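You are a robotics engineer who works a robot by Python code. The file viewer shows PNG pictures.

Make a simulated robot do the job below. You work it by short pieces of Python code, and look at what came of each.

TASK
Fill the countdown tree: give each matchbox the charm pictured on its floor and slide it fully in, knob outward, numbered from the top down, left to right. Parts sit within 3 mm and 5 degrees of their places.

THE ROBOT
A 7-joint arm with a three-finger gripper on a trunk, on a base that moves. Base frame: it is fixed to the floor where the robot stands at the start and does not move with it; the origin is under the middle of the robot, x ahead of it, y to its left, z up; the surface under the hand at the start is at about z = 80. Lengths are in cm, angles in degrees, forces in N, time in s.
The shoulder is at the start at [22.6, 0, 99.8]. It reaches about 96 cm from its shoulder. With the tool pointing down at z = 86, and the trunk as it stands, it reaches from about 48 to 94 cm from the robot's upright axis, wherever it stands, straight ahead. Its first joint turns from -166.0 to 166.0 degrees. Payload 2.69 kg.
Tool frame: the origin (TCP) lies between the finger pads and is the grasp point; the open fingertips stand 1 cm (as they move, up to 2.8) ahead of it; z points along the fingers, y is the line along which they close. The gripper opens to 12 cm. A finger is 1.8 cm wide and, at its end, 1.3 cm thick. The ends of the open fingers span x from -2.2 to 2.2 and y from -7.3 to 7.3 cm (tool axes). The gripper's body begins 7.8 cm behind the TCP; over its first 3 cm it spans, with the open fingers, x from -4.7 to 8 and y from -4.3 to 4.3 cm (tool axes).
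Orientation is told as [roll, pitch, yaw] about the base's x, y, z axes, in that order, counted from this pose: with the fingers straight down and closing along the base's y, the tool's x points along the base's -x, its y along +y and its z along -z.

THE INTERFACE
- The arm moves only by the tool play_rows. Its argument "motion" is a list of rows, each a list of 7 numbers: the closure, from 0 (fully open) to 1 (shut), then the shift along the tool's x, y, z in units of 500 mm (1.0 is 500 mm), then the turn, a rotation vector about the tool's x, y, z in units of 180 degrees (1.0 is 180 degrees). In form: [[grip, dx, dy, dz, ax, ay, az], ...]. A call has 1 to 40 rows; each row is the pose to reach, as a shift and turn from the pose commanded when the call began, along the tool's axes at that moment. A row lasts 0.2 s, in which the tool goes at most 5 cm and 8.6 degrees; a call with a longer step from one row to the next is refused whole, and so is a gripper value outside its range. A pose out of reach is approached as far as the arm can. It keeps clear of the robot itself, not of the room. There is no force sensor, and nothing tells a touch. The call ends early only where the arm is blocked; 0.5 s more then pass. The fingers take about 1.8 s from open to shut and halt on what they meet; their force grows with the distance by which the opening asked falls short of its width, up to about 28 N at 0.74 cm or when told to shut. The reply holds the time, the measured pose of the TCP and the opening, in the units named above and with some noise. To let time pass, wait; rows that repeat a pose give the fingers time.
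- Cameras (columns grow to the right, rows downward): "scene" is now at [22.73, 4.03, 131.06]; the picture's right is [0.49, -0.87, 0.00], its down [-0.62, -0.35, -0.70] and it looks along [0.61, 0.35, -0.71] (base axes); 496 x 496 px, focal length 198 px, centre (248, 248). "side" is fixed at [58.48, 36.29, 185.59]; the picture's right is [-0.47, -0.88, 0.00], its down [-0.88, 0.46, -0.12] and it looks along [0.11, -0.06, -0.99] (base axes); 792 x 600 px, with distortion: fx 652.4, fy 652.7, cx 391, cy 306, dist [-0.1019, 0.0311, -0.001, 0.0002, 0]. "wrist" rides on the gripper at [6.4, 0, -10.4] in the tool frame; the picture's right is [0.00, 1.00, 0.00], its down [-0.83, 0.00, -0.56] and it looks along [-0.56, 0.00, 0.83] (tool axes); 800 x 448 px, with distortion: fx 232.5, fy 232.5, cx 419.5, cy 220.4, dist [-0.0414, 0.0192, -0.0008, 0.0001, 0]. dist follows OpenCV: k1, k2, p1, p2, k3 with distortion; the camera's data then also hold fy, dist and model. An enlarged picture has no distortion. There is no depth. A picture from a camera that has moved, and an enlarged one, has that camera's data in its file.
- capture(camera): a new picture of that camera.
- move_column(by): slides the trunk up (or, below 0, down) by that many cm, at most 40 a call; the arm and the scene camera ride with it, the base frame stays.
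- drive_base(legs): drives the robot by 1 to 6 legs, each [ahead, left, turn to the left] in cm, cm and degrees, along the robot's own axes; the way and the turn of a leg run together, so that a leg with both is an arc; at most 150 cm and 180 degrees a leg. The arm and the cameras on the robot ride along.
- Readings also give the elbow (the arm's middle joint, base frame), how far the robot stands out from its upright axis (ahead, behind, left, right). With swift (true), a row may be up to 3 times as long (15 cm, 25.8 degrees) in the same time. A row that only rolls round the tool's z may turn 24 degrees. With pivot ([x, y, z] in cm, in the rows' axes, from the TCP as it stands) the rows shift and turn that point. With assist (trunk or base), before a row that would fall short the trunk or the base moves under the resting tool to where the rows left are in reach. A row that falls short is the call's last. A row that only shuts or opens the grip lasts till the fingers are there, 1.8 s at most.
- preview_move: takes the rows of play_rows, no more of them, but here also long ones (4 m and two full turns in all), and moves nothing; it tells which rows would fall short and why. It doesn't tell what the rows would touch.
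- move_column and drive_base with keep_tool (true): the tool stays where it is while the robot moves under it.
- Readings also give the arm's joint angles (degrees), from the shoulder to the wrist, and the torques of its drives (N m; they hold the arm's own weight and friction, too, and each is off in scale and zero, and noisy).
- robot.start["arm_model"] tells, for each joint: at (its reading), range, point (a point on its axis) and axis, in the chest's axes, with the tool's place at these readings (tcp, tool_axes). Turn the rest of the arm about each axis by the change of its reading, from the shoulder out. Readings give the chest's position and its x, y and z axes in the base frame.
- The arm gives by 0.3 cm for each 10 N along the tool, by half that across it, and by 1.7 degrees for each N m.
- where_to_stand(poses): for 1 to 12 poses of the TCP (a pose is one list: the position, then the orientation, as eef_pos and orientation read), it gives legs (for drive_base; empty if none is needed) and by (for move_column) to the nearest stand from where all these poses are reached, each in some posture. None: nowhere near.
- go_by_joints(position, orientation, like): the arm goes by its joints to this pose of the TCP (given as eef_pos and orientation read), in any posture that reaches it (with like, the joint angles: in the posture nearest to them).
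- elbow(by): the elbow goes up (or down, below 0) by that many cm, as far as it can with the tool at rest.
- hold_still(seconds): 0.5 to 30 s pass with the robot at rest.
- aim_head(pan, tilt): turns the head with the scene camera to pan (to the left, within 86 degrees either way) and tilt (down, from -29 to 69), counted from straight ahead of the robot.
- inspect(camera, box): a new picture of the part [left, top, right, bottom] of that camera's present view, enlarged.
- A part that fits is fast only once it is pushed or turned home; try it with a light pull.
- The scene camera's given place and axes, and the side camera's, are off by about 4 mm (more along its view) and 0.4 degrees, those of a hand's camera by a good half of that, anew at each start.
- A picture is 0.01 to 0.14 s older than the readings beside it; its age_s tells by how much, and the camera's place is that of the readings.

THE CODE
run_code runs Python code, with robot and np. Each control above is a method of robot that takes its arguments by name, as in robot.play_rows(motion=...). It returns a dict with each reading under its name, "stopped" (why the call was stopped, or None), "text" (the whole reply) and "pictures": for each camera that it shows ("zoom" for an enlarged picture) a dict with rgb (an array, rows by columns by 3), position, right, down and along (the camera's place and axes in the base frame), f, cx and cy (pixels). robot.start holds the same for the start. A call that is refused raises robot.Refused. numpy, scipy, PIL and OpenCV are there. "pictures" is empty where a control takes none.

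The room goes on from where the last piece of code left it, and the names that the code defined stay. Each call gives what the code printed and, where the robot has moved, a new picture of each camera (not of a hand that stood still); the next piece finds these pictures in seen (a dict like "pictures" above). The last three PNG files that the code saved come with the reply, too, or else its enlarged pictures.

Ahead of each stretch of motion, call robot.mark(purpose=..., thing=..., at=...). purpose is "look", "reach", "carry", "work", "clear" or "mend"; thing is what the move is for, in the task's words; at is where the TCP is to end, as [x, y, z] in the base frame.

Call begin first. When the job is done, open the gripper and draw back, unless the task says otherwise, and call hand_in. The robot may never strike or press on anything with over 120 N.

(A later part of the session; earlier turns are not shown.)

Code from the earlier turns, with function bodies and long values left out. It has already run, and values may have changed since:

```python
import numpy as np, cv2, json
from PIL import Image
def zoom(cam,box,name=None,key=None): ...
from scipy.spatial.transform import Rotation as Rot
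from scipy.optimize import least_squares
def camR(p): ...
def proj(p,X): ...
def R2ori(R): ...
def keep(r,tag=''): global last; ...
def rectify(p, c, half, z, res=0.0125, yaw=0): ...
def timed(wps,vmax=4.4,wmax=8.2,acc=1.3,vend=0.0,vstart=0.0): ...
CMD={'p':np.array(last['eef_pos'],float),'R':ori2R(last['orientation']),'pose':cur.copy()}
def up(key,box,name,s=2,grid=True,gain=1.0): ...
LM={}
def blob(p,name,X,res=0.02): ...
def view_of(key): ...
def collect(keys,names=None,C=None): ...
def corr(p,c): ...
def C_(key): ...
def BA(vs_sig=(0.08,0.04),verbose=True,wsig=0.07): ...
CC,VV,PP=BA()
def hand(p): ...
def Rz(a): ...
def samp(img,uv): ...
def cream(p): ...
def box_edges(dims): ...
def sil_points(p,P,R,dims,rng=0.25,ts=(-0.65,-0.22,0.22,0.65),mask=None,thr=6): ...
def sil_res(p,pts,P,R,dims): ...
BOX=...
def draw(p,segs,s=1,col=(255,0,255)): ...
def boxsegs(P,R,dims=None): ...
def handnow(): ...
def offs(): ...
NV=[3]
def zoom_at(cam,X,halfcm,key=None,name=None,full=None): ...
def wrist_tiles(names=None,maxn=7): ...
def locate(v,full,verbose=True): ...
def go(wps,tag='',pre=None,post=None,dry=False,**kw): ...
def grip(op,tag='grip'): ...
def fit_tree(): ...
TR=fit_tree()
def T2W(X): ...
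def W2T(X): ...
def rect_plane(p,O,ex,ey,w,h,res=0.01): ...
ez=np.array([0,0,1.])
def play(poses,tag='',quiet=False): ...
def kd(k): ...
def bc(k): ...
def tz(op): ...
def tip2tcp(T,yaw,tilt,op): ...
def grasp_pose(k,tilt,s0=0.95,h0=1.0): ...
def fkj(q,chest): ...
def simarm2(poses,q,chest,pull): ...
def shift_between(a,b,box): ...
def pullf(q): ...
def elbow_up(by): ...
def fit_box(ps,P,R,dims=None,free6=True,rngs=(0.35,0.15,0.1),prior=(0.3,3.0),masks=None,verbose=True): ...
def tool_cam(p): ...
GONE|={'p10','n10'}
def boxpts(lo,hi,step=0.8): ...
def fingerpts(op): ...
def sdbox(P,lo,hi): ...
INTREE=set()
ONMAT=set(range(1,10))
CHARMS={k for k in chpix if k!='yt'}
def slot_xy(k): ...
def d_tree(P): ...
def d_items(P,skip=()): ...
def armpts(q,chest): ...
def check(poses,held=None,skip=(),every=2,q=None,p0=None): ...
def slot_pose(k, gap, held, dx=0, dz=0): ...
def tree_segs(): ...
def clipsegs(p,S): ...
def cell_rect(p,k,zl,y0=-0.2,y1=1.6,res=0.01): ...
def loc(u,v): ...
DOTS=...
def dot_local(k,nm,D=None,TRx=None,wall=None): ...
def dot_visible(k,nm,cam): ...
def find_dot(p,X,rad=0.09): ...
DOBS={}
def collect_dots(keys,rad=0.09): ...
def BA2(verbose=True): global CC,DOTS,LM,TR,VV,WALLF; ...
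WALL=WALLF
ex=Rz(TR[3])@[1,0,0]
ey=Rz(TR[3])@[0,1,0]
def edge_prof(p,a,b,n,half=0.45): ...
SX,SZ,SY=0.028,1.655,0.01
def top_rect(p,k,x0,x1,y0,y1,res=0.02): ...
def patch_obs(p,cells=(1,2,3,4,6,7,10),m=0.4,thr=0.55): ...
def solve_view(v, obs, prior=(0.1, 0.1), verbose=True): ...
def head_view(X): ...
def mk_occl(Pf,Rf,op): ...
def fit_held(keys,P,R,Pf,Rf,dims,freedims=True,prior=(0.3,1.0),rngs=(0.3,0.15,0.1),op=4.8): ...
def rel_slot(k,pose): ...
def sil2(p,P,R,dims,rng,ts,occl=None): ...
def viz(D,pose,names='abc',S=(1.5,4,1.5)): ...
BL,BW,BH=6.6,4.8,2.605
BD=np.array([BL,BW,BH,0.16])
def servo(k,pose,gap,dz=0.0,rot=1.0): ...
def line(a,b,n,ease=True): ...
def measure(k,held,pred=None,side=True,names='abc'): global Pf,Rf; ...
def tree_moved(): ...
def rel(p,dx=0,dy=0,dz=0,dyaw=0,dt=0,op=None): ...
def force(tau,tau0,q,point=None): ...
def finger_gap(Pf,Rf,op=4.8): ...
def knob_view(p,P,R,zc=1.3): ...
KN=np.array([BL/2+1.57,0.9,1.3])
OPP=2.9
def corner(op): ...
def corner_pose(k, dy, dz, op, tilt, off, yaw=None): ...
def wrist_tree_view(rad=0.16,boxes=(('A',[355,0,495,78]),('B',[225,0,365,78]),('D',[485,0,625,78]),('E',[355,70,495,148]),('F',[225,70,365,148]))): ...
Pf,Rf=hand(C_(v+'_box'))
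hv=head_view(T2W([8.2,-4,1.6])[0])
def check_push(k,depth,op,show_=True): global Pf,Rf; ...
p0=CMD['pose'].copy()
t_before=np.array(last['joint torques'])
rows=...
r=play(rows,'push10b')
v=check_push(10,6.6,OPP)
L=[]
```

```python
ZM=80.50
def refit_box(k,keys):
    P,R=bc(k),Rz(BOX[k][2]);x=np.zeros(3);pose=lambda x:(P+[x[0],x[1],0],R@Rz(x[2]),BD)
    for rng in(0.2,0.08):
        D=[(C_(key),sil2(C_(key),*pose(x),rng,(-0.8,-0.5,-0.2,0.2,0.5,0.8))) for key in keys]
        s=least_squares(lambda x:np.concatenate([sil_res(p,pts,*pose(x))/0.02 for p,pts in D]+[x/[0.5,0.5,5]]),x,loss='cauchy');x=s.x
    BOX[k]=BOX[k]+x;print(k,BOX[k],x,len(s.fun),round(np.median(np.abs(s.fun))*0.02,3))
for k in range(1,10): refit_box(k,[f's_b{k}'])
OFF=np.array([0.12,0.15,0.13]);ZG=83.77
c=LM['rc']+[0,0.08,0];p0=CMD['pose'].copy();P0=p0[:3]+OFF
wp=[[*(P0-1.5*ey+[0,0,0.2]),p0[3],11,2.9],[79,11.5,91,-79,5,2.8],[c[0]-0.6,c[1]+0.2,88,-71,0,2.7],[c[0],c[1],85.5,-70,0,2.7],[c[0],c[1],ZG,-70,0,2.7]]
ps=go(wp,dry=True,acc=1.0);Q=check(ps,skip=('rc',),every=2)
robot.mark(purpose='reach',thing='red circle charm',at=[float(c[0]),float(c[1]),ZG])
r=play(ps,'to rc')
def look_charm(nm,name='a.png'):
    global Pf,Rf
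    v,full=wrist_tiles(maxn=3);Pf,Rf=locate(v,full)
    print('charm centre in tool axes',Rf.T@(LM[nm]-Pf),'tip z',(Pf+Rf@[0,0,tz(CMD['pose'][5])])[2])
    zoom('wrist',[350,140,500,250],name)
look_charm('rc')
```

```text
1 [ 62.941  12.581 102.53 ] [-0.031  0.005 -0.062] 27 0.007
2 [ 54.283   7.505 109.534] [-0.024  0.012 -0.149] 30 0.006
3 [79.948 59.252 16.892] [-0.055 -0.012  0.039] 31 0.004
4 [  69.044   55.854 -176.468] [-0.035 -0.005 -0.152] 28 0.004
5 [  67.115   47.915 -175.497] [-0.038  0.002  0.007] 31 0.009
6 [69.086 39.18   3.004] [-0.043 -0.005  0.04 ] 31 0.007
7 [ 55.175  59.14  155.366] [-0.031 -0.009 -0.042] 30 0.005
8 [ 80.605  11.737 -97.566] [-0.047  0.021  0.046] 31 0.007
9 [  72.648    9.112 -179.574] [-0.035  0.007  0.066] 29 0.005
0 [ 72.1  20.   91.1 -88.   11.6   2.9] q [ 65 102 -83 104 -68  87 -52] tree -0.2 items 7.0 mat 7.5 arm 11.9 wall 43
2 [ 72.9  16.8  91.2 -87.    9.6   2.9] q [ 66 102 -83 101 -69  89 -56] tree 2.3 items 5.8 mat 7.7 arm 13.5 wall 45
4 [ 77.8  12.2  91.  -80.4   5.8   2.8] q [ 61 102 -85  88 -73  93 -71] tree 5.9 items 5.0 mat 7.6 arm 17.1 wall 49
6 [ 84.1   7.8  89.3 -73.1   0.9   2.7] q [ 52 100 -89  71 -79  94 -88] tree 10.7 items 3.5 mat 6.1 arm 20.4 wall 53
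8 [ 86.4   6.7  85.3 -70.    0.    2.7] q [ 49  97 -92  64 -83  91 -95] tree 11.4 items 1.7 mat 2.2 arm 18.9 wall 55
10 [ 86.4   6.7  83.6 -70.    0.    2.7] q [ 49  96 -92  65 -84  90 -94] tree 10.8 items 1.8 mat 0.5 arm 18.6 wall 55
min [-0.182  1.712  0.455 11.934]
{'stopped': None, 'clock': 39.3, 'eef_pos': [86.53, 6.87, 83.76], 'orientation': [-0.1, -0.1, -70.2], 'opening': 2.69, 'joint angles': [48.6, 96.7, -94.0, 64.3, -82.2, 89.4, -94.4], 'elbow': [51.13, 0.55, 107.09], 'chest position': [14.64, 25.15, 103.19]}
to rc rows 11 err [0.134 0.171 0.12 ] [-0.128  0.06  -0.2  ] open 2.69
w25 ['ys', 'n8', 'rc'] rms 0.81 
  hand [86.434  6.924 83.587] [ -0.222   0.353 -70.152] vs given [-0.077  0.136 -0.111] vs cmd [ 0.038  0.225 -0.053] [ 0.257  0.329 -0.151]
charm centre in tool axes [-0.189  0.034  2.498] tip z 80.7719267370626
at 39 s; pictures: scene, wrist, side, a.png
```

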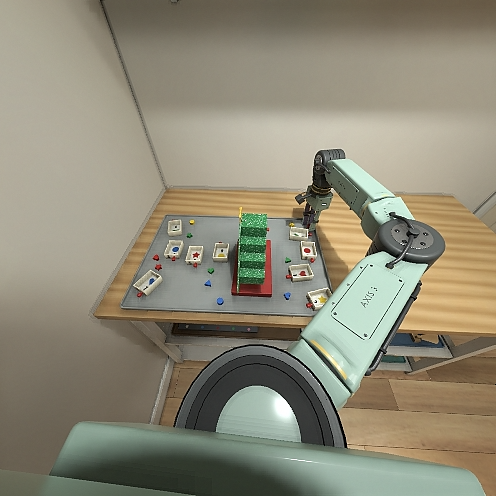

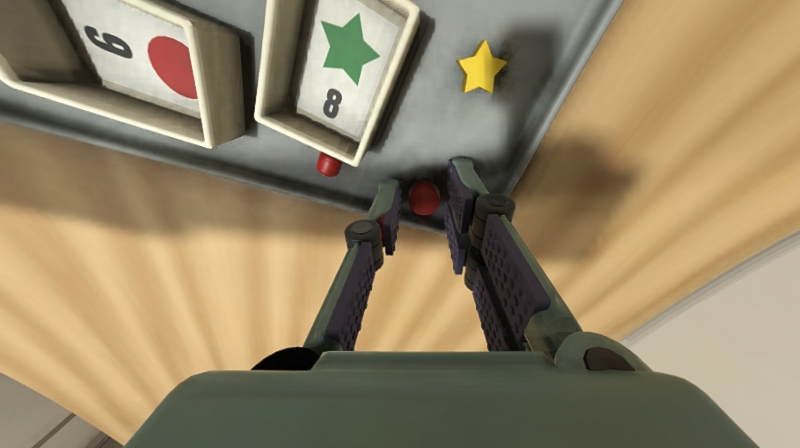

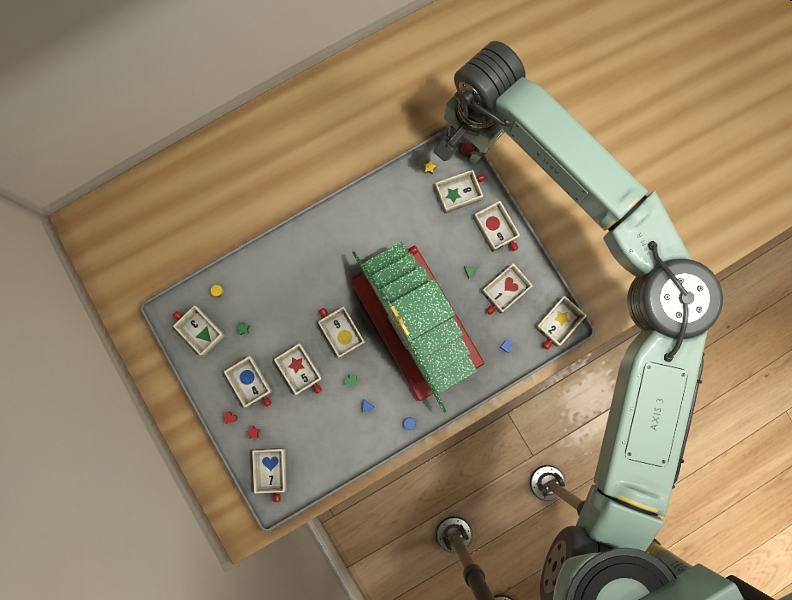

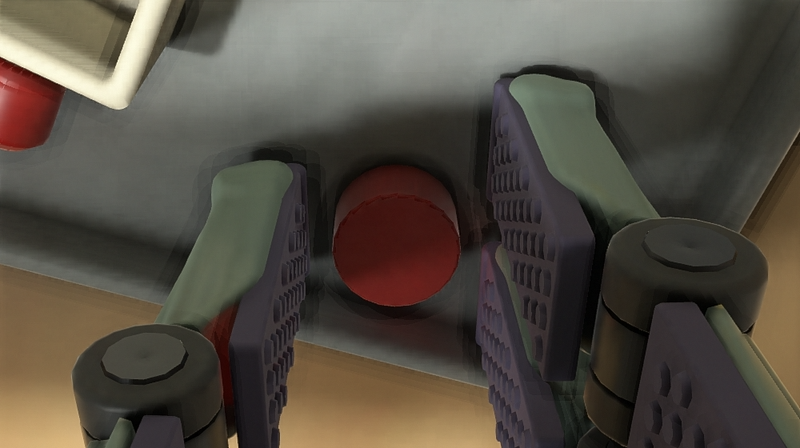

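```python
def near(a,ref): return a+360*np.round((ref-a)/360)
def drop_point(k): return bc(k)-1.2*kd(k)
ZD=86.15
r=grip(1.35);assert 1.55<r['opening']<2.2
GONE.add('rc');CHARMS.discard('rc')
g=1.35;d=drop_point(9);y9=near(BOX[9][2],-180);P0=CMD['p']+OFF
wp=[[P0[0]-0.1,P0[1]+0.05,86.2,-73,0,g],[83.5,7.4,89,-100,0,g],[76.5,8.7,88.7,-160,0,g],[d[0]+0.1,d[1],87.2,y9+1,0,g],[d[0],d[1],ZD,y9,0,g]]
ps=go(wp,dry=True,acc=1.2);Q=check(ps,every=4)
robot.mark(purpose='carry',thing='red circle charm to matchbox 9',at=[float(d[0]),float(d[1]),ZD])
r=play(ps,'carry rc')
zoom('wrist',[330,110,510,270],'a.png');
```

```text
{'stopped': None, 'clock': 40.3, 'eef_pos': [86.54, 6.89, 83.76], 'orientation': [-0.1, -0.1, -70.2], 'opening': 1.89, 'joint angles': [48.6, 96.7, -94.0, 64.3, -82.2, 89.4, -94.4], 'elbow': [51.13, 0.55, 107.09], 'chest position': [14.64, 25.15, 103.19]}
grip rows 1 err [0.144 0.191 0.12 ] [-0.128  0.06  -0.2  ] open 1.89
0 [ 86.4   6.7  84.2 -70.6   0.    1.4] q [ 49  97 -94  65 -82  90 -94] tree 10.9 items 2.1 mat 0.8 arm 18.9 wall 55
4 [ 84.2   7.1  88.7 -92.8   0.    1.4] q [ 52 101 -91  70 -79  93 -69] tree 12.8 items 2.7 mat 5.2 arm 20.5 wall 54
8 [  80.6    7.8   88.8 -124.5    0.     1.4] q [ 58 102 -91  81 -78  91 -33] tree 12.9 items 3.1 mat 5.7 arm 18.5 wall 54
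12 [  76.9    8.5   88.6 -156.1    0.     1.4] q [ 64 104 -90  91 -76  90   3] tree 11.4 items 2.9 mat 5.5 arm 16.6 wall 56
16 [  73.8    9.    86.6 -179.2    0.     1.4] q [ 68 103 -91  99 -77  87  29] tree 10.5 items 0.8 mat 3.4 arm 13.9 wall 57
17 [  73.7    9.    86.  -179.6    0.     1.4] q [ 68 102 -91  99 -78  87  30] tree 10.3 items 0.3 mat 2.9 arm 13.6 wall 58
min [10.325  0.27   0.774 13.618]
{'stopped': None, 'clock': 44.2, 'eef_pos': [73.76, 9.0, 86.03], 'orientation': [0.1, 0.1, -179.4], 'opening': 1.89, 'joint angles': [67.9, 107.4, -95.7, 99.3, -73.7, 81.8, 28.8], 'elbow': [40.83, -5.49, 113.56], 'chest position': [14.64, 25.15, 103.19]}
carry rc rows 18 err [0.032 0.029 0.01 ] [-0.099 -0.101  0.174] open 1.89
at 44 s; pictures: scene, wrist, side, a.png
```

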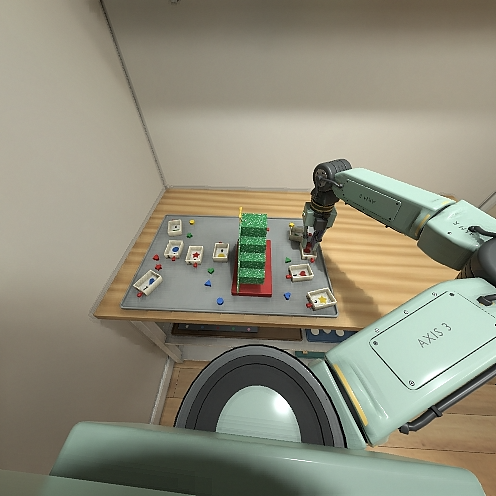

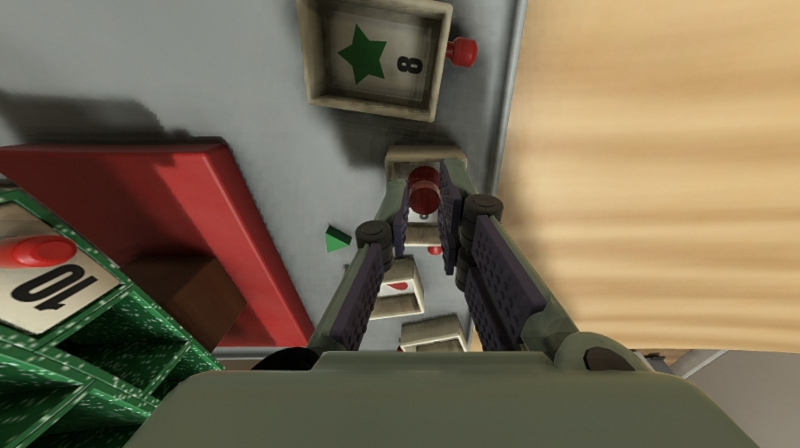

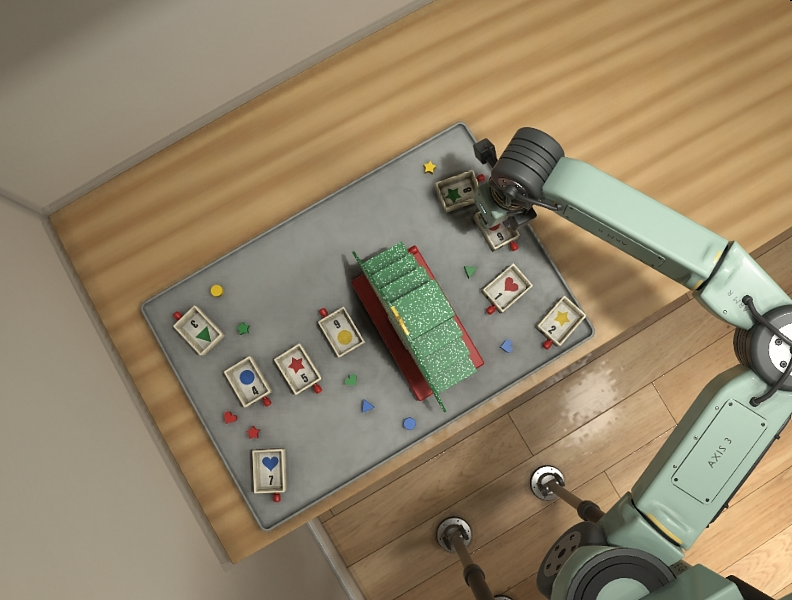

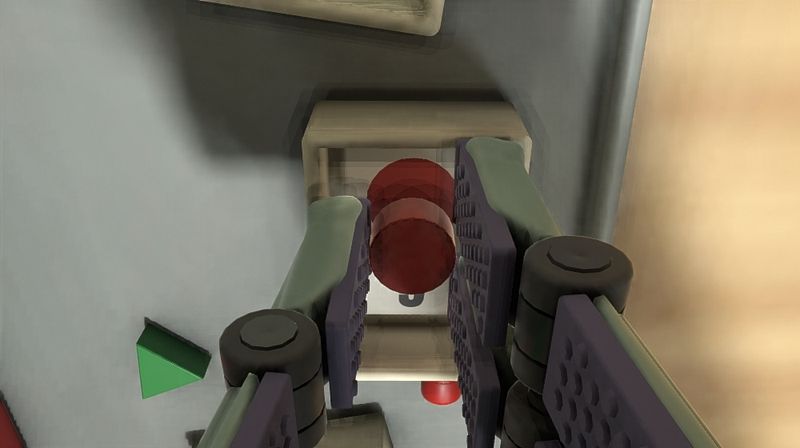

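```python
def box_in_hand(k,name='a.png'):
    global Pf,Rf
    v,full=wrist_tiles(maxn=3);Pf,Rf=locate(v,full)
    zoom('wrist',[330,65,530,240],name,v+'_box')
    pose,D=fit_held([v+'_box'],bc(k),Rz(BOX[k][2]),Pf,Rf,BD,False,prior=([0.3,0.3,0.15],[0.2,0.2,2.0]),rngs=(0.3,0.12,0.07),op=max(CMD['pose'][5],4.8))
    held=(Rf.T@(pose[0]-Pf),Rf.T@pose[1]);t=held[1].T@([0,0,tz(BW)]-held[0])
    print('s0 %.2f lateral %.2f h0 %.2f'%(BL/2-t[0],t[1],t[2]),'held',held[0],np.degrees(Rot.from_matrix(held[1]).as_euler('xyz')));return held,t
def drop_and_grasp(k,tilt,op=5.8,off=None,s0=0.95):
    robot.mark(purpose='clear',thing='charm in matchbox %d'%k,at=[float(x) for x in CMD['p']])
    grip(op,'release')
    G=grasp_pose(k,tilt,s0=s0);yk=near(BOX[k][2],CMD['pose'][3])
    robot.mark(purpose='reach',thing='matchbox %d'%k,at=[float(x) for x in G])
    M=G-0.8*kd(k)+[0,0,1.5]
    ps=go([[*M,yk,tilt*0.75,op],[*G,yk,tilt,op]],dry=True,acc=0.9);check(ps,skip=(k,),every=9)
    play(ps,'to box%d'%k);return box_in_hand(k)
def close_box(k,t,s0=0.93,h0=1.0,op=4.5):
    e=np.array([BL/2-s0-t[0],-t[1],h0-t[2]]);p=CMD['pose'].copy();rows=[]
    if abs(e[0])>0.13 or abs(e[1])>0.25 or abs(e[2])>0.3: p[:3]+=Rz(BOX[k][2])@e;rows.append(p.copy());print('adjust',e)
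    p[5]=op;rows.append(p);r=play(rows,'grip box%d'%k);assert 4.6<r['opening']<5.0
    GONE.update({f'p{k}',f'n{k}'});held,t=box_in_hand(k);ONMAT.discard(k);return held
OFF=np.array([0.05,0.08,0.05]);GONE.add('p9')
held,t=drop_and_grasp(9,12,5.7)
```

```text
{'stopped': None, 'clock': 45.2, 'eef_pos': [73.74, 8.99, 86.03], 'orientation': [0.1, 0.1, -179.4], 'opening': 5.68, 'joint angles': [67.9, 107.5, -95.7, 99.3, -73.7, 81.8, 28.7], 'elbow': [40.83, -5.49, 113.56], 'chest position': [14.64, 25.15, 103.19]}
release rows 1 err [0.012 0.019 0.01 ] [-0.099 -0.101  0.174] open 5.68
0 [  73.4    9.    86.  -179.6    0.7    5.7] q [ 69 107 -95 100 -74  82  29] tree 9.1 items 3.2 mat 2.9 arm 13.3 wall 57
5 [  69.7    9.    84.1 -179.6   12.     5.7] q [ 81 103 -92 117 -87  73  37] tree 8.8 items 2.0 mat 0.6 arm 11.2 wall 57
min [ 8.837  1.996  0.626 11.182]
{'stopped': None, 'clock': 46.8, 'eef_pos': [69.83, 9.07, 84.18], 'orientation': [0.0, 11.9, -179.4], 'opening': 5.68, 'joint angles': [80.4, 106.9, -94.2, 117.0, -83.7, 69.1, 36.1], 'elbow': [33.69, -8.46, 113.6], 'chest position': [14.65, 25.15, 103.19]}
to box9 rows 6 err [0.151 0.06  0.051] [-0.001  0.1    0.174] open 5.68
w26 ['n9', 'gt', 'n1'] rms 1.57 
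  hand [69.768  9.149 84.231] [  -0.326   12.075 -179.441] vs given [-0.044  0.101  0.02 ] vs cmd [0.089 0.139 0.102] [ 0.319 -0.072  0.202]
fit [ 0.001  0.005 -0.031 -0.008 -0.019 -0.498 -0.     0.    -0.     0.   ] [30] med 0.25 
 sd [0.006 0.007 0.01  0.186 0.189 0.098 0.001 0.001 0.001 0.001]
s0 0.99 lateral -0.06 h0 1.08 held [2.028 0.094 4.281] [-179.54    12.089 -179.284]
at 47 s; pictures: scene, wrist, side, a.png
```

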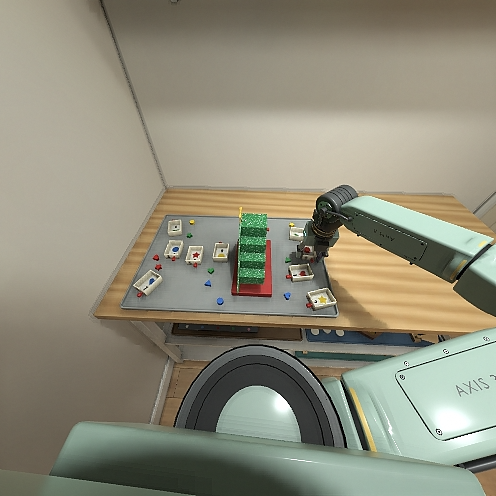

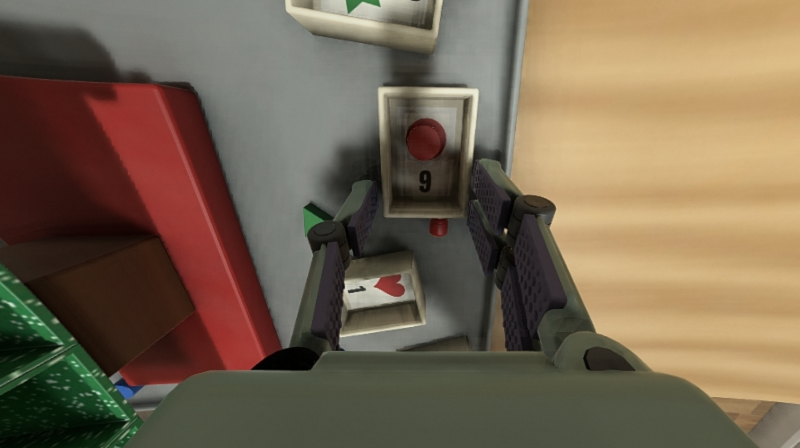

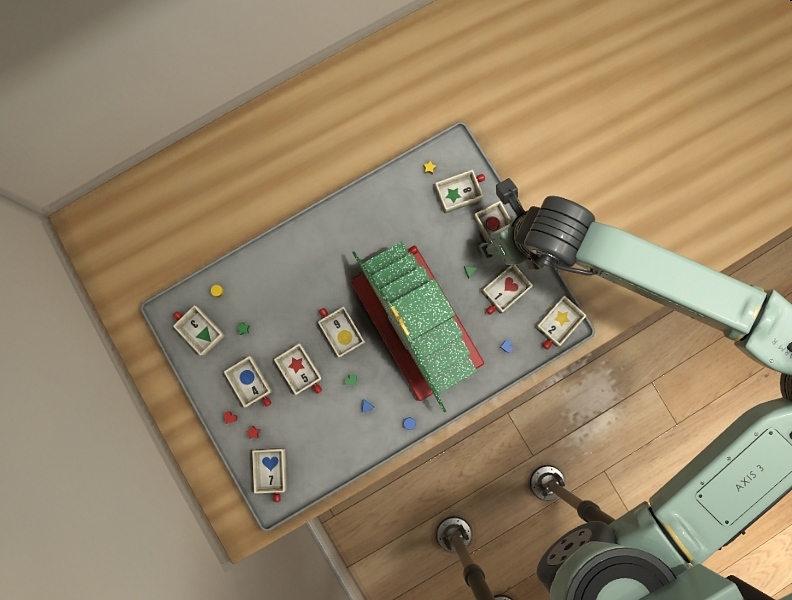

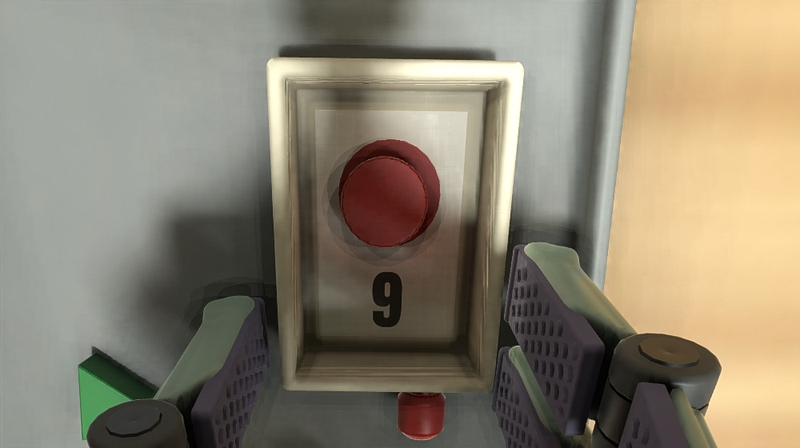

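```python
OFFT=np.array([0.04,0.15,0.14]);YAWT=0.2
def slot_cmd(k,gap,held):
    x,z=slot_xy(k);Rh=Rz(TR[3]-90)@held[1].T;o=R2ori(Rh);yaw,tilt=o[2],o[1]
    Bc=held[0]+held[1]@[-BL/2,0,BH/2];X=T2W([x+SX,SY-gap,z+SZ])[0]
    return np.r_[X-Rh@Bc-OFFT,yaw+YAWT,tilt-0.1,CMD['pose'][5]]
def carry_rows(k,held,wps,gap=0.5,run=2.2,yref=-88,**kw):
    E=slot_cmd(k,gap,held);E[3]=near(E[3],yref);A=rel(E,0,-run,0)
    W=[CMD['pose']]+[np.r_[np.array(w[:3],float)-OFF,w[3],w[4],CMD['pose'][5]] for w in wps]+[rel(A,0,-1.0,0.05),A]
    ps=timed(W,vend=0.22,**{'acc':1.1,'vmax':4.2,**kw})
    tail=np.array([rel(A,0,d,0) for d in run*np.array([0.36,0.64,0.86,1.0])])
    return np.vstack([ps,tail]),E
HELD=close_box(9,t)
P0=CMD['p']+OFF
ps,E=carry_rows(9,HELD,[[P0[0],P0[1],87.8,-176,12],[69,10.5,90.8,-140,12],[68.3,12.6,91.8,-103,12]]);Q=check(ps,HELD,every=3)
robot.mark(purpose='carry',thing='matchbox 9 to its slot',at=[float(x) for x in E[:3]])
r=play(ps,'carry box9');tau0=np.array(r['joint torques']);print(tau0)
pose,HELD2,v=measure(9,HELD);print(HELD2[0])
```

```text
{'stopped': None, 'clock': 47.3, 'eef_pos': [69.83, 9.06, 84.2], 'orientation': [0.0, 12.4, -179.5], 'opening': 4.81, 'joint angles': [80.7, 106.8, -94.1, 117.4, -84.1, 68.6, 36.3], 'elbow': [33.79, -8.16, 113.38], 'chest position': [14.64, 25.15, 103.19]}
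grip box9 rows 1 err [0.151 0.05  0.071] [ 0.003 -0.4    0.074] open 4.81
w27 ['gt'] rms 0.38 
  hand [69.683  9.092 84.218] [  -0.171   12.667 -179.347] vs given [-0.034 -0.067 -0.013] vs cmd [0.004 0.082 0.09 ] [ 0.173 -0.665  0.264]
fit [ 0.07  -0.011 -0.031  0.004 -0.018 -0.157 -0.     0.    -0.     0.   ] [27] med 0.13 
 sd [0.006 0.008 0.009 0.185 0.182 0.101 0.001 0.001 0.001 0.001]
s0 1.01 lateral 0.00 h0 1.08 held [2.003 0.015 4.292] [-179.734   12.683 -179.567]
0 [  69.7    9.    84.6 -179.2   12.     4.5] q [ 81 106 -93 117 -84  70  36] tree 9.3 items 1.9 mat 0.1 arm 11.4 wall 58
3 [  69.6    9.2   89.1 -168.    12.     4.5] q [ 82 105 -86 115 -79  76  22] tree 9.9 items 2.5 mat 4.3 arm 13.6 wall 57
6 [  69.1   10.2   90.6 -144.9   12.     4.5] q [ 82 101 -81 114 -76  81  -2] tree 7.3 items 4.1 mat 6.1 arm 15.1 wall 55
9 [  68.6   11.3   91.4 -121.8   12.     4.5] q [ 80  99 -79 111 -73  86 -25] tree 6.3 items 4.6 mat 7.0 arm 16.1 wall 52
12 [ 68.2  12.8  91.7 -98.7  12.1   4.5] q [ 77  97 -78 109 -70  91 -47] tree 4.6 items 5.0 mat 7.5 arm 15.9 wall 51
15 [ 68.   15.6  91.6 -87.6  12.6   4.5] q [ 74  97 -77 109 -69  92 -54] tree 2.5 items 4.9 mat 7.4 arm 14.2 wall 48
18 [ 67.9  17.5  91.6 -87.6  12.6   4.5] q [ 72  97 -78 111 -69  91 -52] tree 0.9 items 5.0 mat 7.4 arm 13.1 wall 46
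19 [ 67.9  17.8  91.6 -87.6  12.6   4.5] q [ 72  97 -78 111 -69  91 -51] tree 0.6 items 5.0 mat 7.4 arm 13.0 wall 46
min [ 0.555  1.893  0.093 11.4  ]
{'stopped': None, 'clock': 51.7, 'eef_pos': [68.05, 17.94, 91.67], 'orientation': [0.2, 12.3, -87.8], 'opening': 4.81, 'joint angles': [72.3, 99.6, -79.2, 110.9, -67.5, 88.6, -51.6], 'elbow': [38.65, -7.72, 109.65], 'chest position': [14.64, 25.15, 103.19]}
carry box9 rows 20 err [0.136 0.115 0.029] [-0.277 -0.207 -0.293] open 4.81
[-1.08 12.22 10.28 -2.16  0.33 -0.42 -0.05]
w28 n 65 med res 0.14 corr [ 0.033 -0.04   0.056 -0.032  0.035  0.011]
hand [68.049 17.994 91.733] [  0.012  12.682 -87.676] vs cmd [0.136 0.169 0.092]
h29 n 40 med res 0.08 corr [-0.027 -0.015 -0.004  0.04  -0.012  0.005]
fit [ 0.004 -0.001 -0.007 -0.056  0.108  0.066  0.     0.     0.    -0.   ] [26, 14] med 0.23 
 sd [0.008 0.012 0.008 0.319 0.263 0.112 0.001 0.001 0.001 0.001]
back centre [ 0.097 -0.49  -0.049] front centre [ 0.108 -7.09  -0.061] angles (pitch up, roll, yaw) [ 0.107 -0.127  0.099]
[1.998 0.014 4.298]
at 52 s; pictures: scene, wrist, side, a.png, b.png
```

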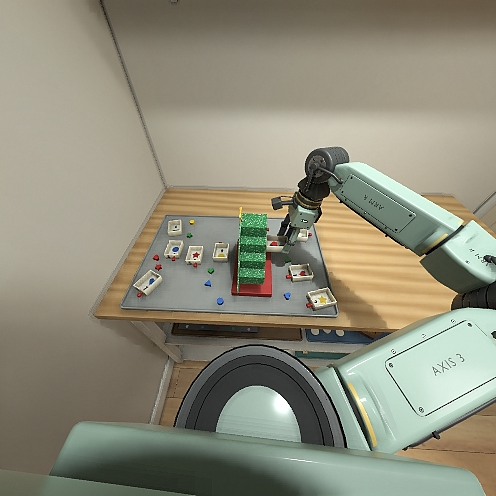

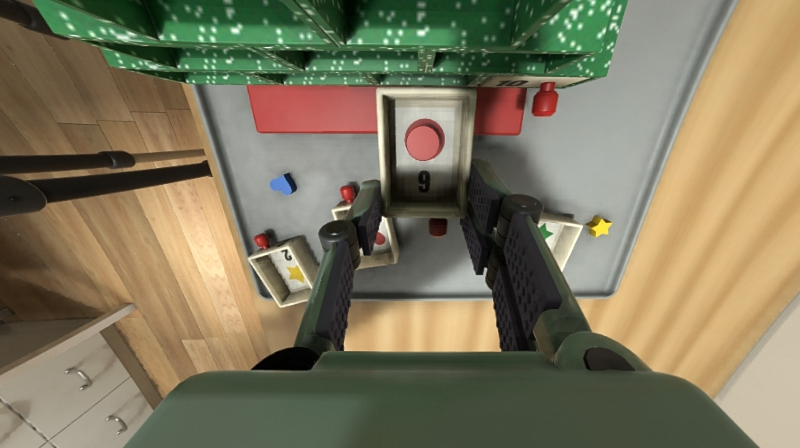

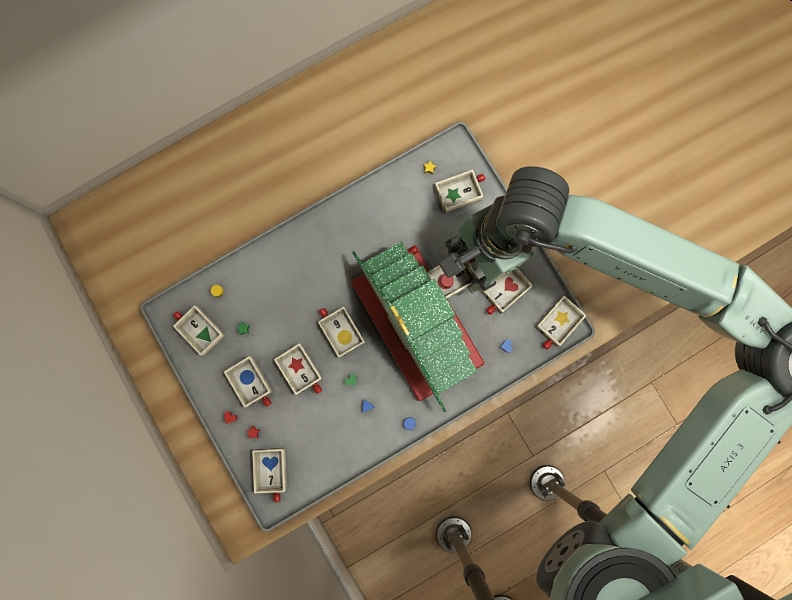

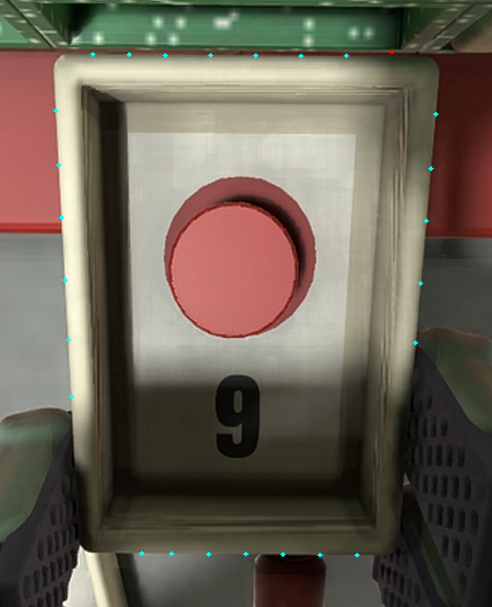

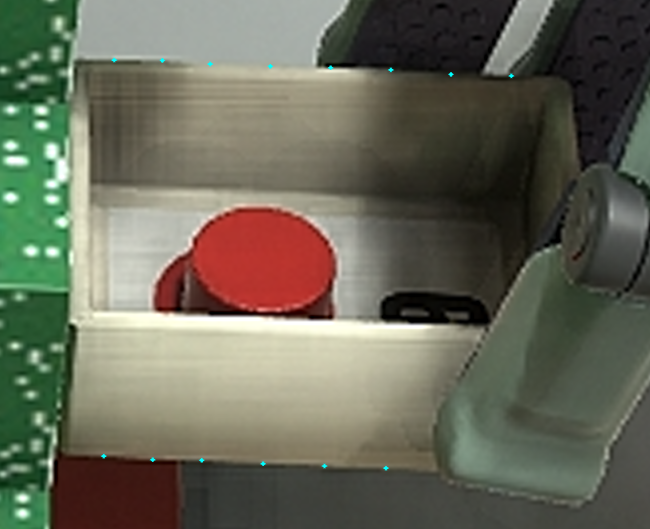

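```python
def tau_force(k,t0,dx=0,dy=0):
    x,z=slot_xy(k);F,res=force(last['joint torques'],t0,last['joint angles'],T2W([x+dx,dy,z+1.6])[0]);print('force',np.round(F,1));return F
def enter(k,pose,inside=0.35,gain=1.0,bias=(0,0)):
    p0=CMD['pose'].copy();b,a=rel_slot(k,pose);gap=-b[1]
    E=servo(k,pose,-inside,rot=0.5);adv=(E[:3]-p0[:3])@ey;cor=(E-rel(p0,0,adv,0))*gain;cor[:3]+=bias[0]*ex+bias[1]*ez
    ys_=[gap*0.22,gap*0.55,gap*0.9,gap+inside*0.5,gap+inside*0.85,gap+inside];cs=[0.55,0.95,1,1,1,1]
    robot.mark(purpose='work',thing='matchbox %d into its slot'%k,at=[float(x) for x in E[:3]+2.8*ey])
    play([rel(p0,0,y*adv/(gap+inside),0)+c*cor for y,c in zip(ys_,cs)],'enter%d'%k)
def hand_by_tree():
    global Pf,Rf
    v=wrist_tree_view();Pf,Rf=hand(C_(v+'_box'));print('hand vs cmd',Pf-CMD['p']);return v
def slide(k,pose,fgap=0.22):
    p0=CMD['pose'].copy();b,a=rel_slot(k,pose);adv=finger_gap(Pf,Rf)-fgap
    rows=line(p0,rel(p0,0,adv,0),5)
    for i in range(5): rows[i]=rel(rows[i],-b[0]*min(1,(i+1)/2),0,-b[2]*min(1,(i+1)/2))
    play(rows,'slide%d'%k);return b[1]+adv-0.04
HELD=HELD2
enter(9,pose);F=tau_force(9,tau0)
pose,HELD2,v=measure(9,HELD);b,a=rel_slot(9,pose)
if b[1]>0.22 and abs(F[1])<2:
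    depth=slide(9,pose);F=tau_force(9,tau0);print('depth',depth);tree_moved()
```

```text
back centre [ 0.097 -0.49  -0.049] front centre [ 0.108 -7.09  -0.061] angles (pitch up, roll, yaw) [ 0.107 -0.127  0.099]
{'stopped': None, 'clock': 53.2, 'eef_pos': [67.79, 18.86, 91.71], 'orientation': [0.2, 12.3, -87.8], 'opening': 4.81, 'joint angles': [71.8, 99.7, -79.1, 111.7, -67.4, 88.2, -50.3], 'elbow': [38.87, -7.7, 109.69], 'chest position': [14.64, 25.15, 103.19]}
enter9 rows 6 err [0.006 0.196 0.015] [-0.223 -0.204 -0.244] open 4.81
force [ 0.   0.  -0.2]
w30 n 42 med res 0.12 corr [ 0.033 -0.014  0.023 -0.061 -0.04   0.032]
hand [67.874 18.832 91.743] [  0.044  12.714 -87.675] vs cmd [0.09  0.167 0.048]
h31 n 40 med res 0.14 corr [-0.031 -0.016 -0.004  0.043 -0.012 -0.001]
fit [-0.    -0.    -0.001  0.003  0.038 -0.032 -0.     0.     0.    -0.   ] [18, 12] med 0.22 
 sd [0.009 0.014 0.012 0.357 0.361 0.136 0.001 0.001 0.001 0.001]
back centre [-0.047  0.353 -0.034] front centre [-0.041 -6.246 -0.055] angles (pitch up, roll, yaw) [ 0.177 -0.16   0.061]
back centre [-0.047  0.353 -0.034] front centre [-0.041 -6.246 -0.055] angles (pitch up, roll, yaw) [ 0.177 -0.16   0.061]
back centre [-0.047  0.353 -0.034] front centre [-0.041 -6.246 -0.055] angles (pitch up, roll, yaw) [ 0.177 -0.16   0.061]
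{'stopped': None, 'clock': 54.6, 'eef_pos': [67.8, 21.54, 91.89], 'orientation': [0.2, 12.3, -87.8], 'opening': 4.81, 'joint angles': [69.0, 100.4, -79.2, 113.0, -67.3, 87.0, -46.5], 'elbow': [40.65, -6.55, 110.32], 'chest position': [14.64, 25.15, 103.19]}
slide9 rows 5 err [0.062 0.032 0.16 ] [-0.223 -0.204 -0.244] open 4.81
force [-0.2 -0.7  1.1]
depth 3.1575914701104555
tree shift px (near, top, far; 1 px = 0.023 cm) [([-0.2, 0.3], 0.99), ([-0.2, 0.3], 0.99), ([-0.3, 0.4], 0.99)]
at 55 s; pictures: scene, wrist, side, a.png, b.png
```

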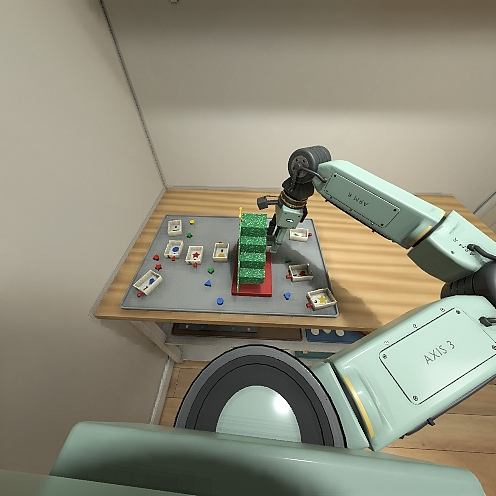

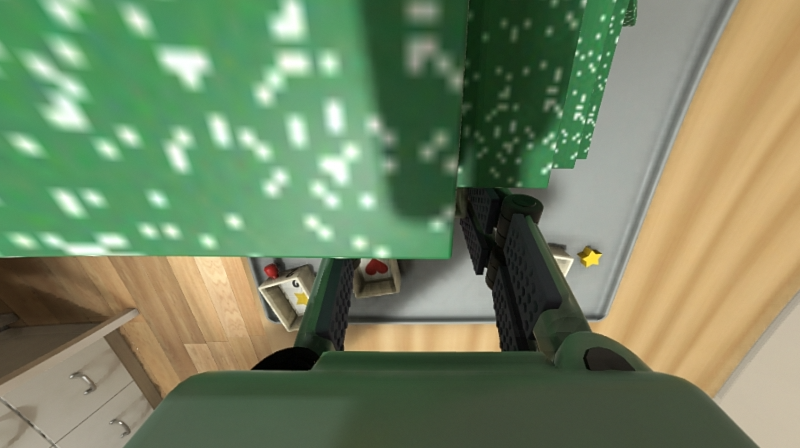

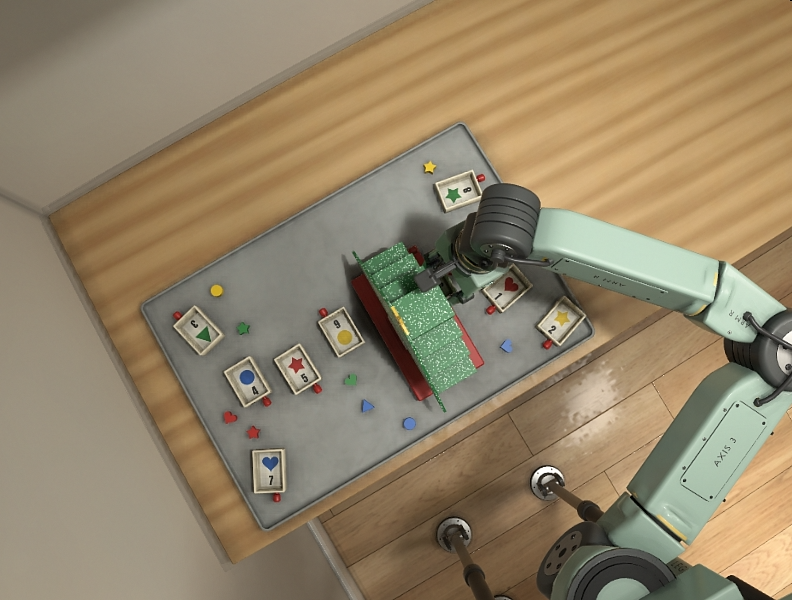

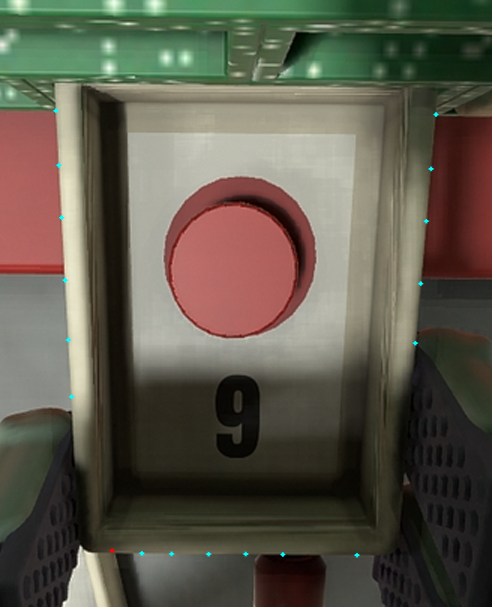

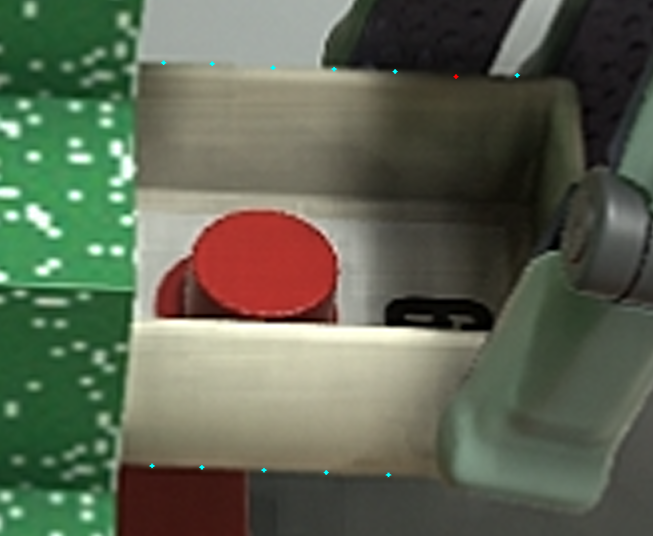

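```python
def behind(k,depth,op=2.9,rop=5.75):
    yk=-(BL-depth)-1.57;p0=CMD['pose'].copy();pb=corner_pose(k,yk-0.55,-0.62,op,p0[4],np.array([0.06,0.2,0.13]),p0[3])
    back=(pb[:3]-p0[:3])@ey;dzb=pb[2]-p0[2]
    rows=[rel(p0,op=rop),rel(p0,0.0,back*0.15,0,op=rop),rel(p0,0.0,back*0.5,dzb*0.3,op=rop),rel(p0,0.0,back*0.85,dzb*0.7,op=rop),rel(p0,-0.15,back,dzb,op=rop),rel(pb,0.45,op=4),pb]
    robot.mark(purpose='work',thing='matchbox %d: finger behind its knob'%k,at=[float(x) for x in pb[:3]])
    play(rows,'behind%d'%k);INTREE.add(k)
    v=hand_by_tree();hv=head_view(T2W([slot_xy(k)[0],-4,slot_xy(k)[1]+1.6])[0])
    x,z=slot_xy(k);P=T2W([x+SX,depth-BL/2,z+WALL-0.02])[0];R=Rz(TR[3]-90)@Rot.from_euler('y',1.7,degrees=True).as_matrix()
    zoom('wrist',[340,10,560,200],'a.png',v+'_box2')
    pose,D=fit_held([v+'_box2',hv+'_box'],P,R,Pf,Rf,BD,False,prior=([0.2,0.08,0.08],[0.5,1.0,1.0]),rngs=(0.3,0.1,0.07),op=op)
    o=np.array([x+SX,SY,z+WALL+1.3]);ke=W2T(pose[0]+pose[1]@KN)[0]-o;co=W2T(Pf+Rf@corner(op))[0]-o
    print('knob end',ke,'corner',co);return ke,co
def push(k,ke,co,end=-1.42):
    p0=CMD['pose'].copy();t0=np.array(last['joint torques']);gap=ke[1]-co[1];tot=end-co[1]
    assert 0.05<gap<1.0 and abs(co[0]-ke[0])<0.35 and -0.75<co[2]-ke[2]<-0.15
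    rise=max(0,-ke[2])+0.08;dx=0.9-co[0]+0.03
    ys_=[gap*0.55,gap+0.2,gap+0.85,gap+1.7,tot-0.85,tot-0.35,tot-0.1,tot];zs=[0,0.25,0.8,1,1,1,1,1]
    robot.mark(purpose='work',thing='matchbox %d: push home'%k,at=[float(x) for x in p0[:3]+tot*ey])
    play([rel(p0,dx*min(1,(i+1)/3),y,rise*z) for i,(y,z) in enumerate(zip(ys_,zs))],'push%d'%k)
    tau_force(k,t0,0.9,-1.5);hand_by_tree();x,z=slot_xy(k)
    print('corner',W2T(Pf+Rf@corner(p0[5]))[0]-[x+SX,SY,z+WALL+1.3]);tree_moved()
ke,co=behind(9,depth)
push(9,ke,co)
zoom_at('scene',T2W([slot_xy(9)[0],-2,1.6]),2,name='b.png');
```

```text
{'stopped': None, 'clock': 56.6, 'eef_pos': [67.08, 16.22, 90.8], 'orientation': [0.3, 12.6, -87.7], 'opening': 2.85, 'joint angles': [75.5, 98.3, -79.5, 112.5, -68.3, 88.7, -53.4], 'elbow': [37.02, -8.43, 108.86], 'chest position': [14.64, 25.14, 103.19]}
behind9 rows 7 err [0.354 0.129 0.004] [ 0.081 -0.29  -0.166] open 2.85
numpy/_core/fromnumeric.py:3860: RuntimeWarning: Mean of empty slice.
  return _methods._mean(a, axis=axis, dtype=dtype,
numpy/_core/_methods.py:144: RuntimeWarning: invalid value encountered in scalar divide
  ret = ret.dtype.type(ret / rcount)
w32 n 0 med res nan corr [0. 0. 0. 0. 0. 0.]
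hand vs cmd [0.083 0.275 0.033]
h33 n 40 med res 0.1 corr [-0.031 -0.018 -0.003  0.039 -0.016  0.002]
fit [-0.087 -0.244  0.201 -0.414 -0.718  0.21  -0.    -0.    -0.    -0.   ] [13, 16] med 0.64 
 sd [0.033 0.033 0.039 0.898 0.707 0.264 0.001 0.001 0.001 0.001]
knob end [ 0.684 -4.959  0.094] corner [ 0.939 -5.482 -0.697]
Traceback (most recent call last):
  File "code62", line 24, in <module>
    push(9,ke,co)
    ~~~~^^^^^^^^^
  File "code62", line 16, in push
    assert 0.05<gap<1.0 and abs(co[0]-ke[0])<0.35 and -0.75<co[2]-ke[2]<-0.15
           ^^^^^^^^^^^^^^^^^^^^^^^^^^^^^^^^^^^^^^^^^^^^^^^^^^^^^^^^^^^^^^^^^^
AssertionError
at 57 s; pictures: scene, wrist, side, a.png
```

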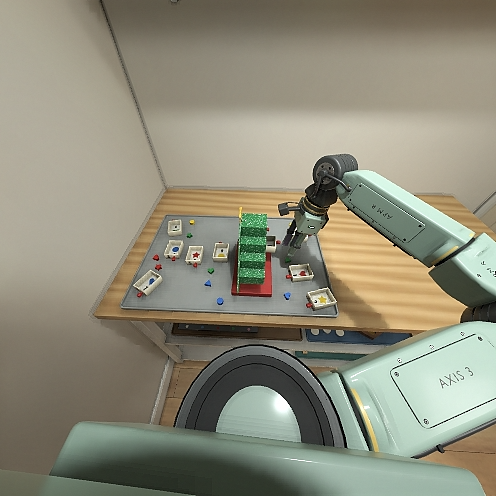

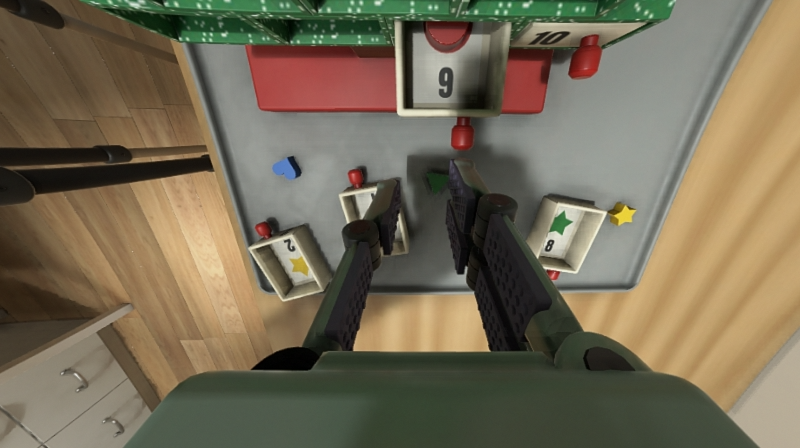

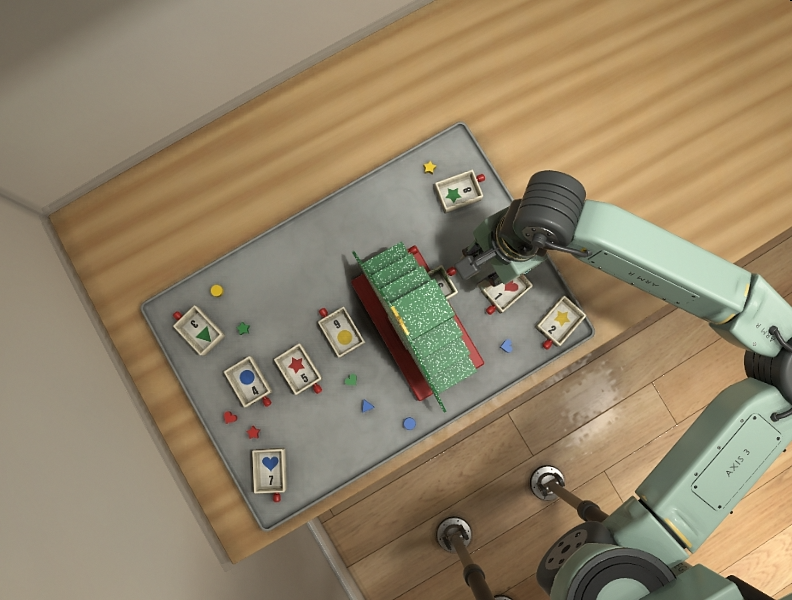

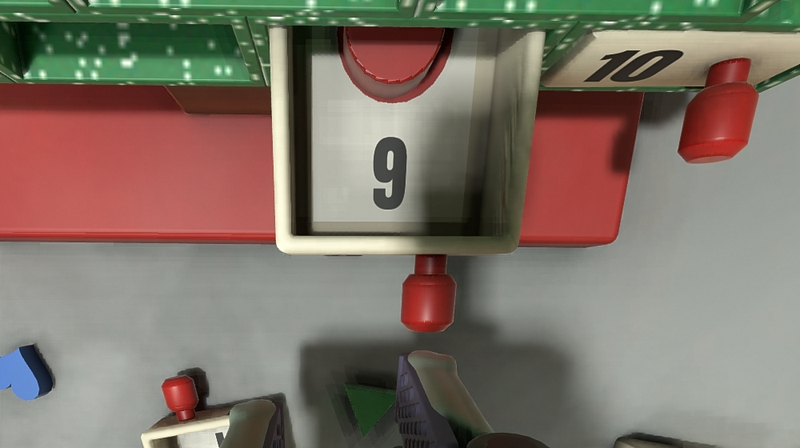

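```python
def coarse(v,keys):
    VV[v]=np.zeros(6);items=[]
    for key in keys:
        p=C_(key);im=p['rgb'].astype(np.float32);wh=im.min(2)/(cv2.GaussianBlur(im[...,1],(0,0),25)+10)*(im[...,1]>=im[...,0]);wh=cv2.GaussianBlur(wh,(0,0),3)-cv2.GaussianBlur(wh,(0,0),14)
        Xs=[]
        for k in range(1,11):
            for nm in DOTS:
                X=T2W(dot_local(k,nm))[0];d=(X-p['position'])@p['along']
                if d<4: continue
                uv=proj(p,X)[0]
                if 20<uv[0]<p['rgb'].shape[1]-20 and 20<uv[1]<p['rgb'].shape[0]-20 and dot_visible(k,nm,p['position']): Xs.append(X)
        if Xs: items.append((p,wh,np.array(Xs)))
    if not items: return
    best=(-9,None);g=np.arange(-0.48,0.481,0.04)
    for dz in(-0.15,0,0.15):
        for dx in g:
            for dy in g:
                d=np.array([dx,dy,dz]);s=sum(np.nansum(samp(wh,proj(p,X-d))) for p,wh,X in items)*(1-0.3*(d@d))
                if s>best[0]: best=(s,d)
    VV[v]=np.r_[0,0,0,camR(items[0][0]).T@best[1]]
def solve_tree(v,keys):
    coarse(v,keys)
    for rd_ in(0.1,0.06):
        for kk in[kk for kk in DOBS if kk[0]==v]: del DOBS[kk]
        collect_dots(keys,rd_)
        obs=[(key,T2W(dot_local(k,nm))[0],uv,0.008) for (vv,k,nm),(key,uv) in DOBS.items() if vv==v]
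        if len(obs)<6: print('FEW DOTS',len(obs));VV[v]=np.zeros(6);return
        solve_view(v,obs,prior=(0.15,0.2),verbose=rd_<0.1)
def wrist_tree_view(boxes=(('A',[355,0,495,78]),('B',[225,0,365,78]),('D',[485,0,625,78]),('E',[355,70,495,148]),('F',[225,70,365,148]),('G',[485,70,625,148]))):
    v=f'w{NV[0]}';NV[0]+=1
    for nm,b in boxes: zoom('wrist',b,None,f'{v}_T{nm}')
    zoom('wrist',[330,65,530,240],None,v+'_box');solve_tree(v,[f'{v}_T{n}' for n,_ in boxes]);return v
def knob_state(k,depth,op):
    v=hand_by_tree();hv=head_view(T2W([slot_xy(k)[0],-4,slot_xy(k)[1]+1.6])[0])
    x,z=slot_xy(k);P=T2W([x+SX,depth-BL/2,z+WALL-0.02])[0];R=Rz(TR[3]-90)@Rot.from_euler('y',1.7,degrees=True).as_matrix()
    zoom('wrist',[340,10,560,200],'a.png',v+'_box2')
    pose,D=fit_held([v+'_box2',hv+'_box'],P,R,Pf,Rf,BD,False,prior=([0.2,0.08,0.08],[0.5,1.0,1.0]),rngs=(0.3,0.1,0.07),op=op)
    o=np.array([x+SX,SY,z+WALL+1.3]);ke=W2T(pose[0]+pose[1]@KN)[0]-o;co=W2T(Pf+Rf@corner(op))[0]-o
    print('knob end',ke,'corner',co);return ke,co
ke,co=knob_state(9,depth,2.9)
```

```text
w34 n 29 med res 0.11 corr [-0.029  0.028 -0.045  0.134  0.102  0.011]
hand vs cmd [0.227 0.177 0.062]
h35 n 40 med res 0.1 corr [-0.031 -0.018 -0.002  0.039 -0.017  0.002]
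fit [-0.081 -0.019  0.008  0.017  0.532  0.335 -0.     0.     0.    -0.   ] [19, 16] med 0.41 
 sd [0.007 0.017 0.017 0.434 0.3   0.152 0.001 0.001 0.001 0.001]
knob end [ 0.909 -4.983 -0.2  ] corner [ 1.077 -5.585 -0.669]
at 57 s; pictures: a.png
```

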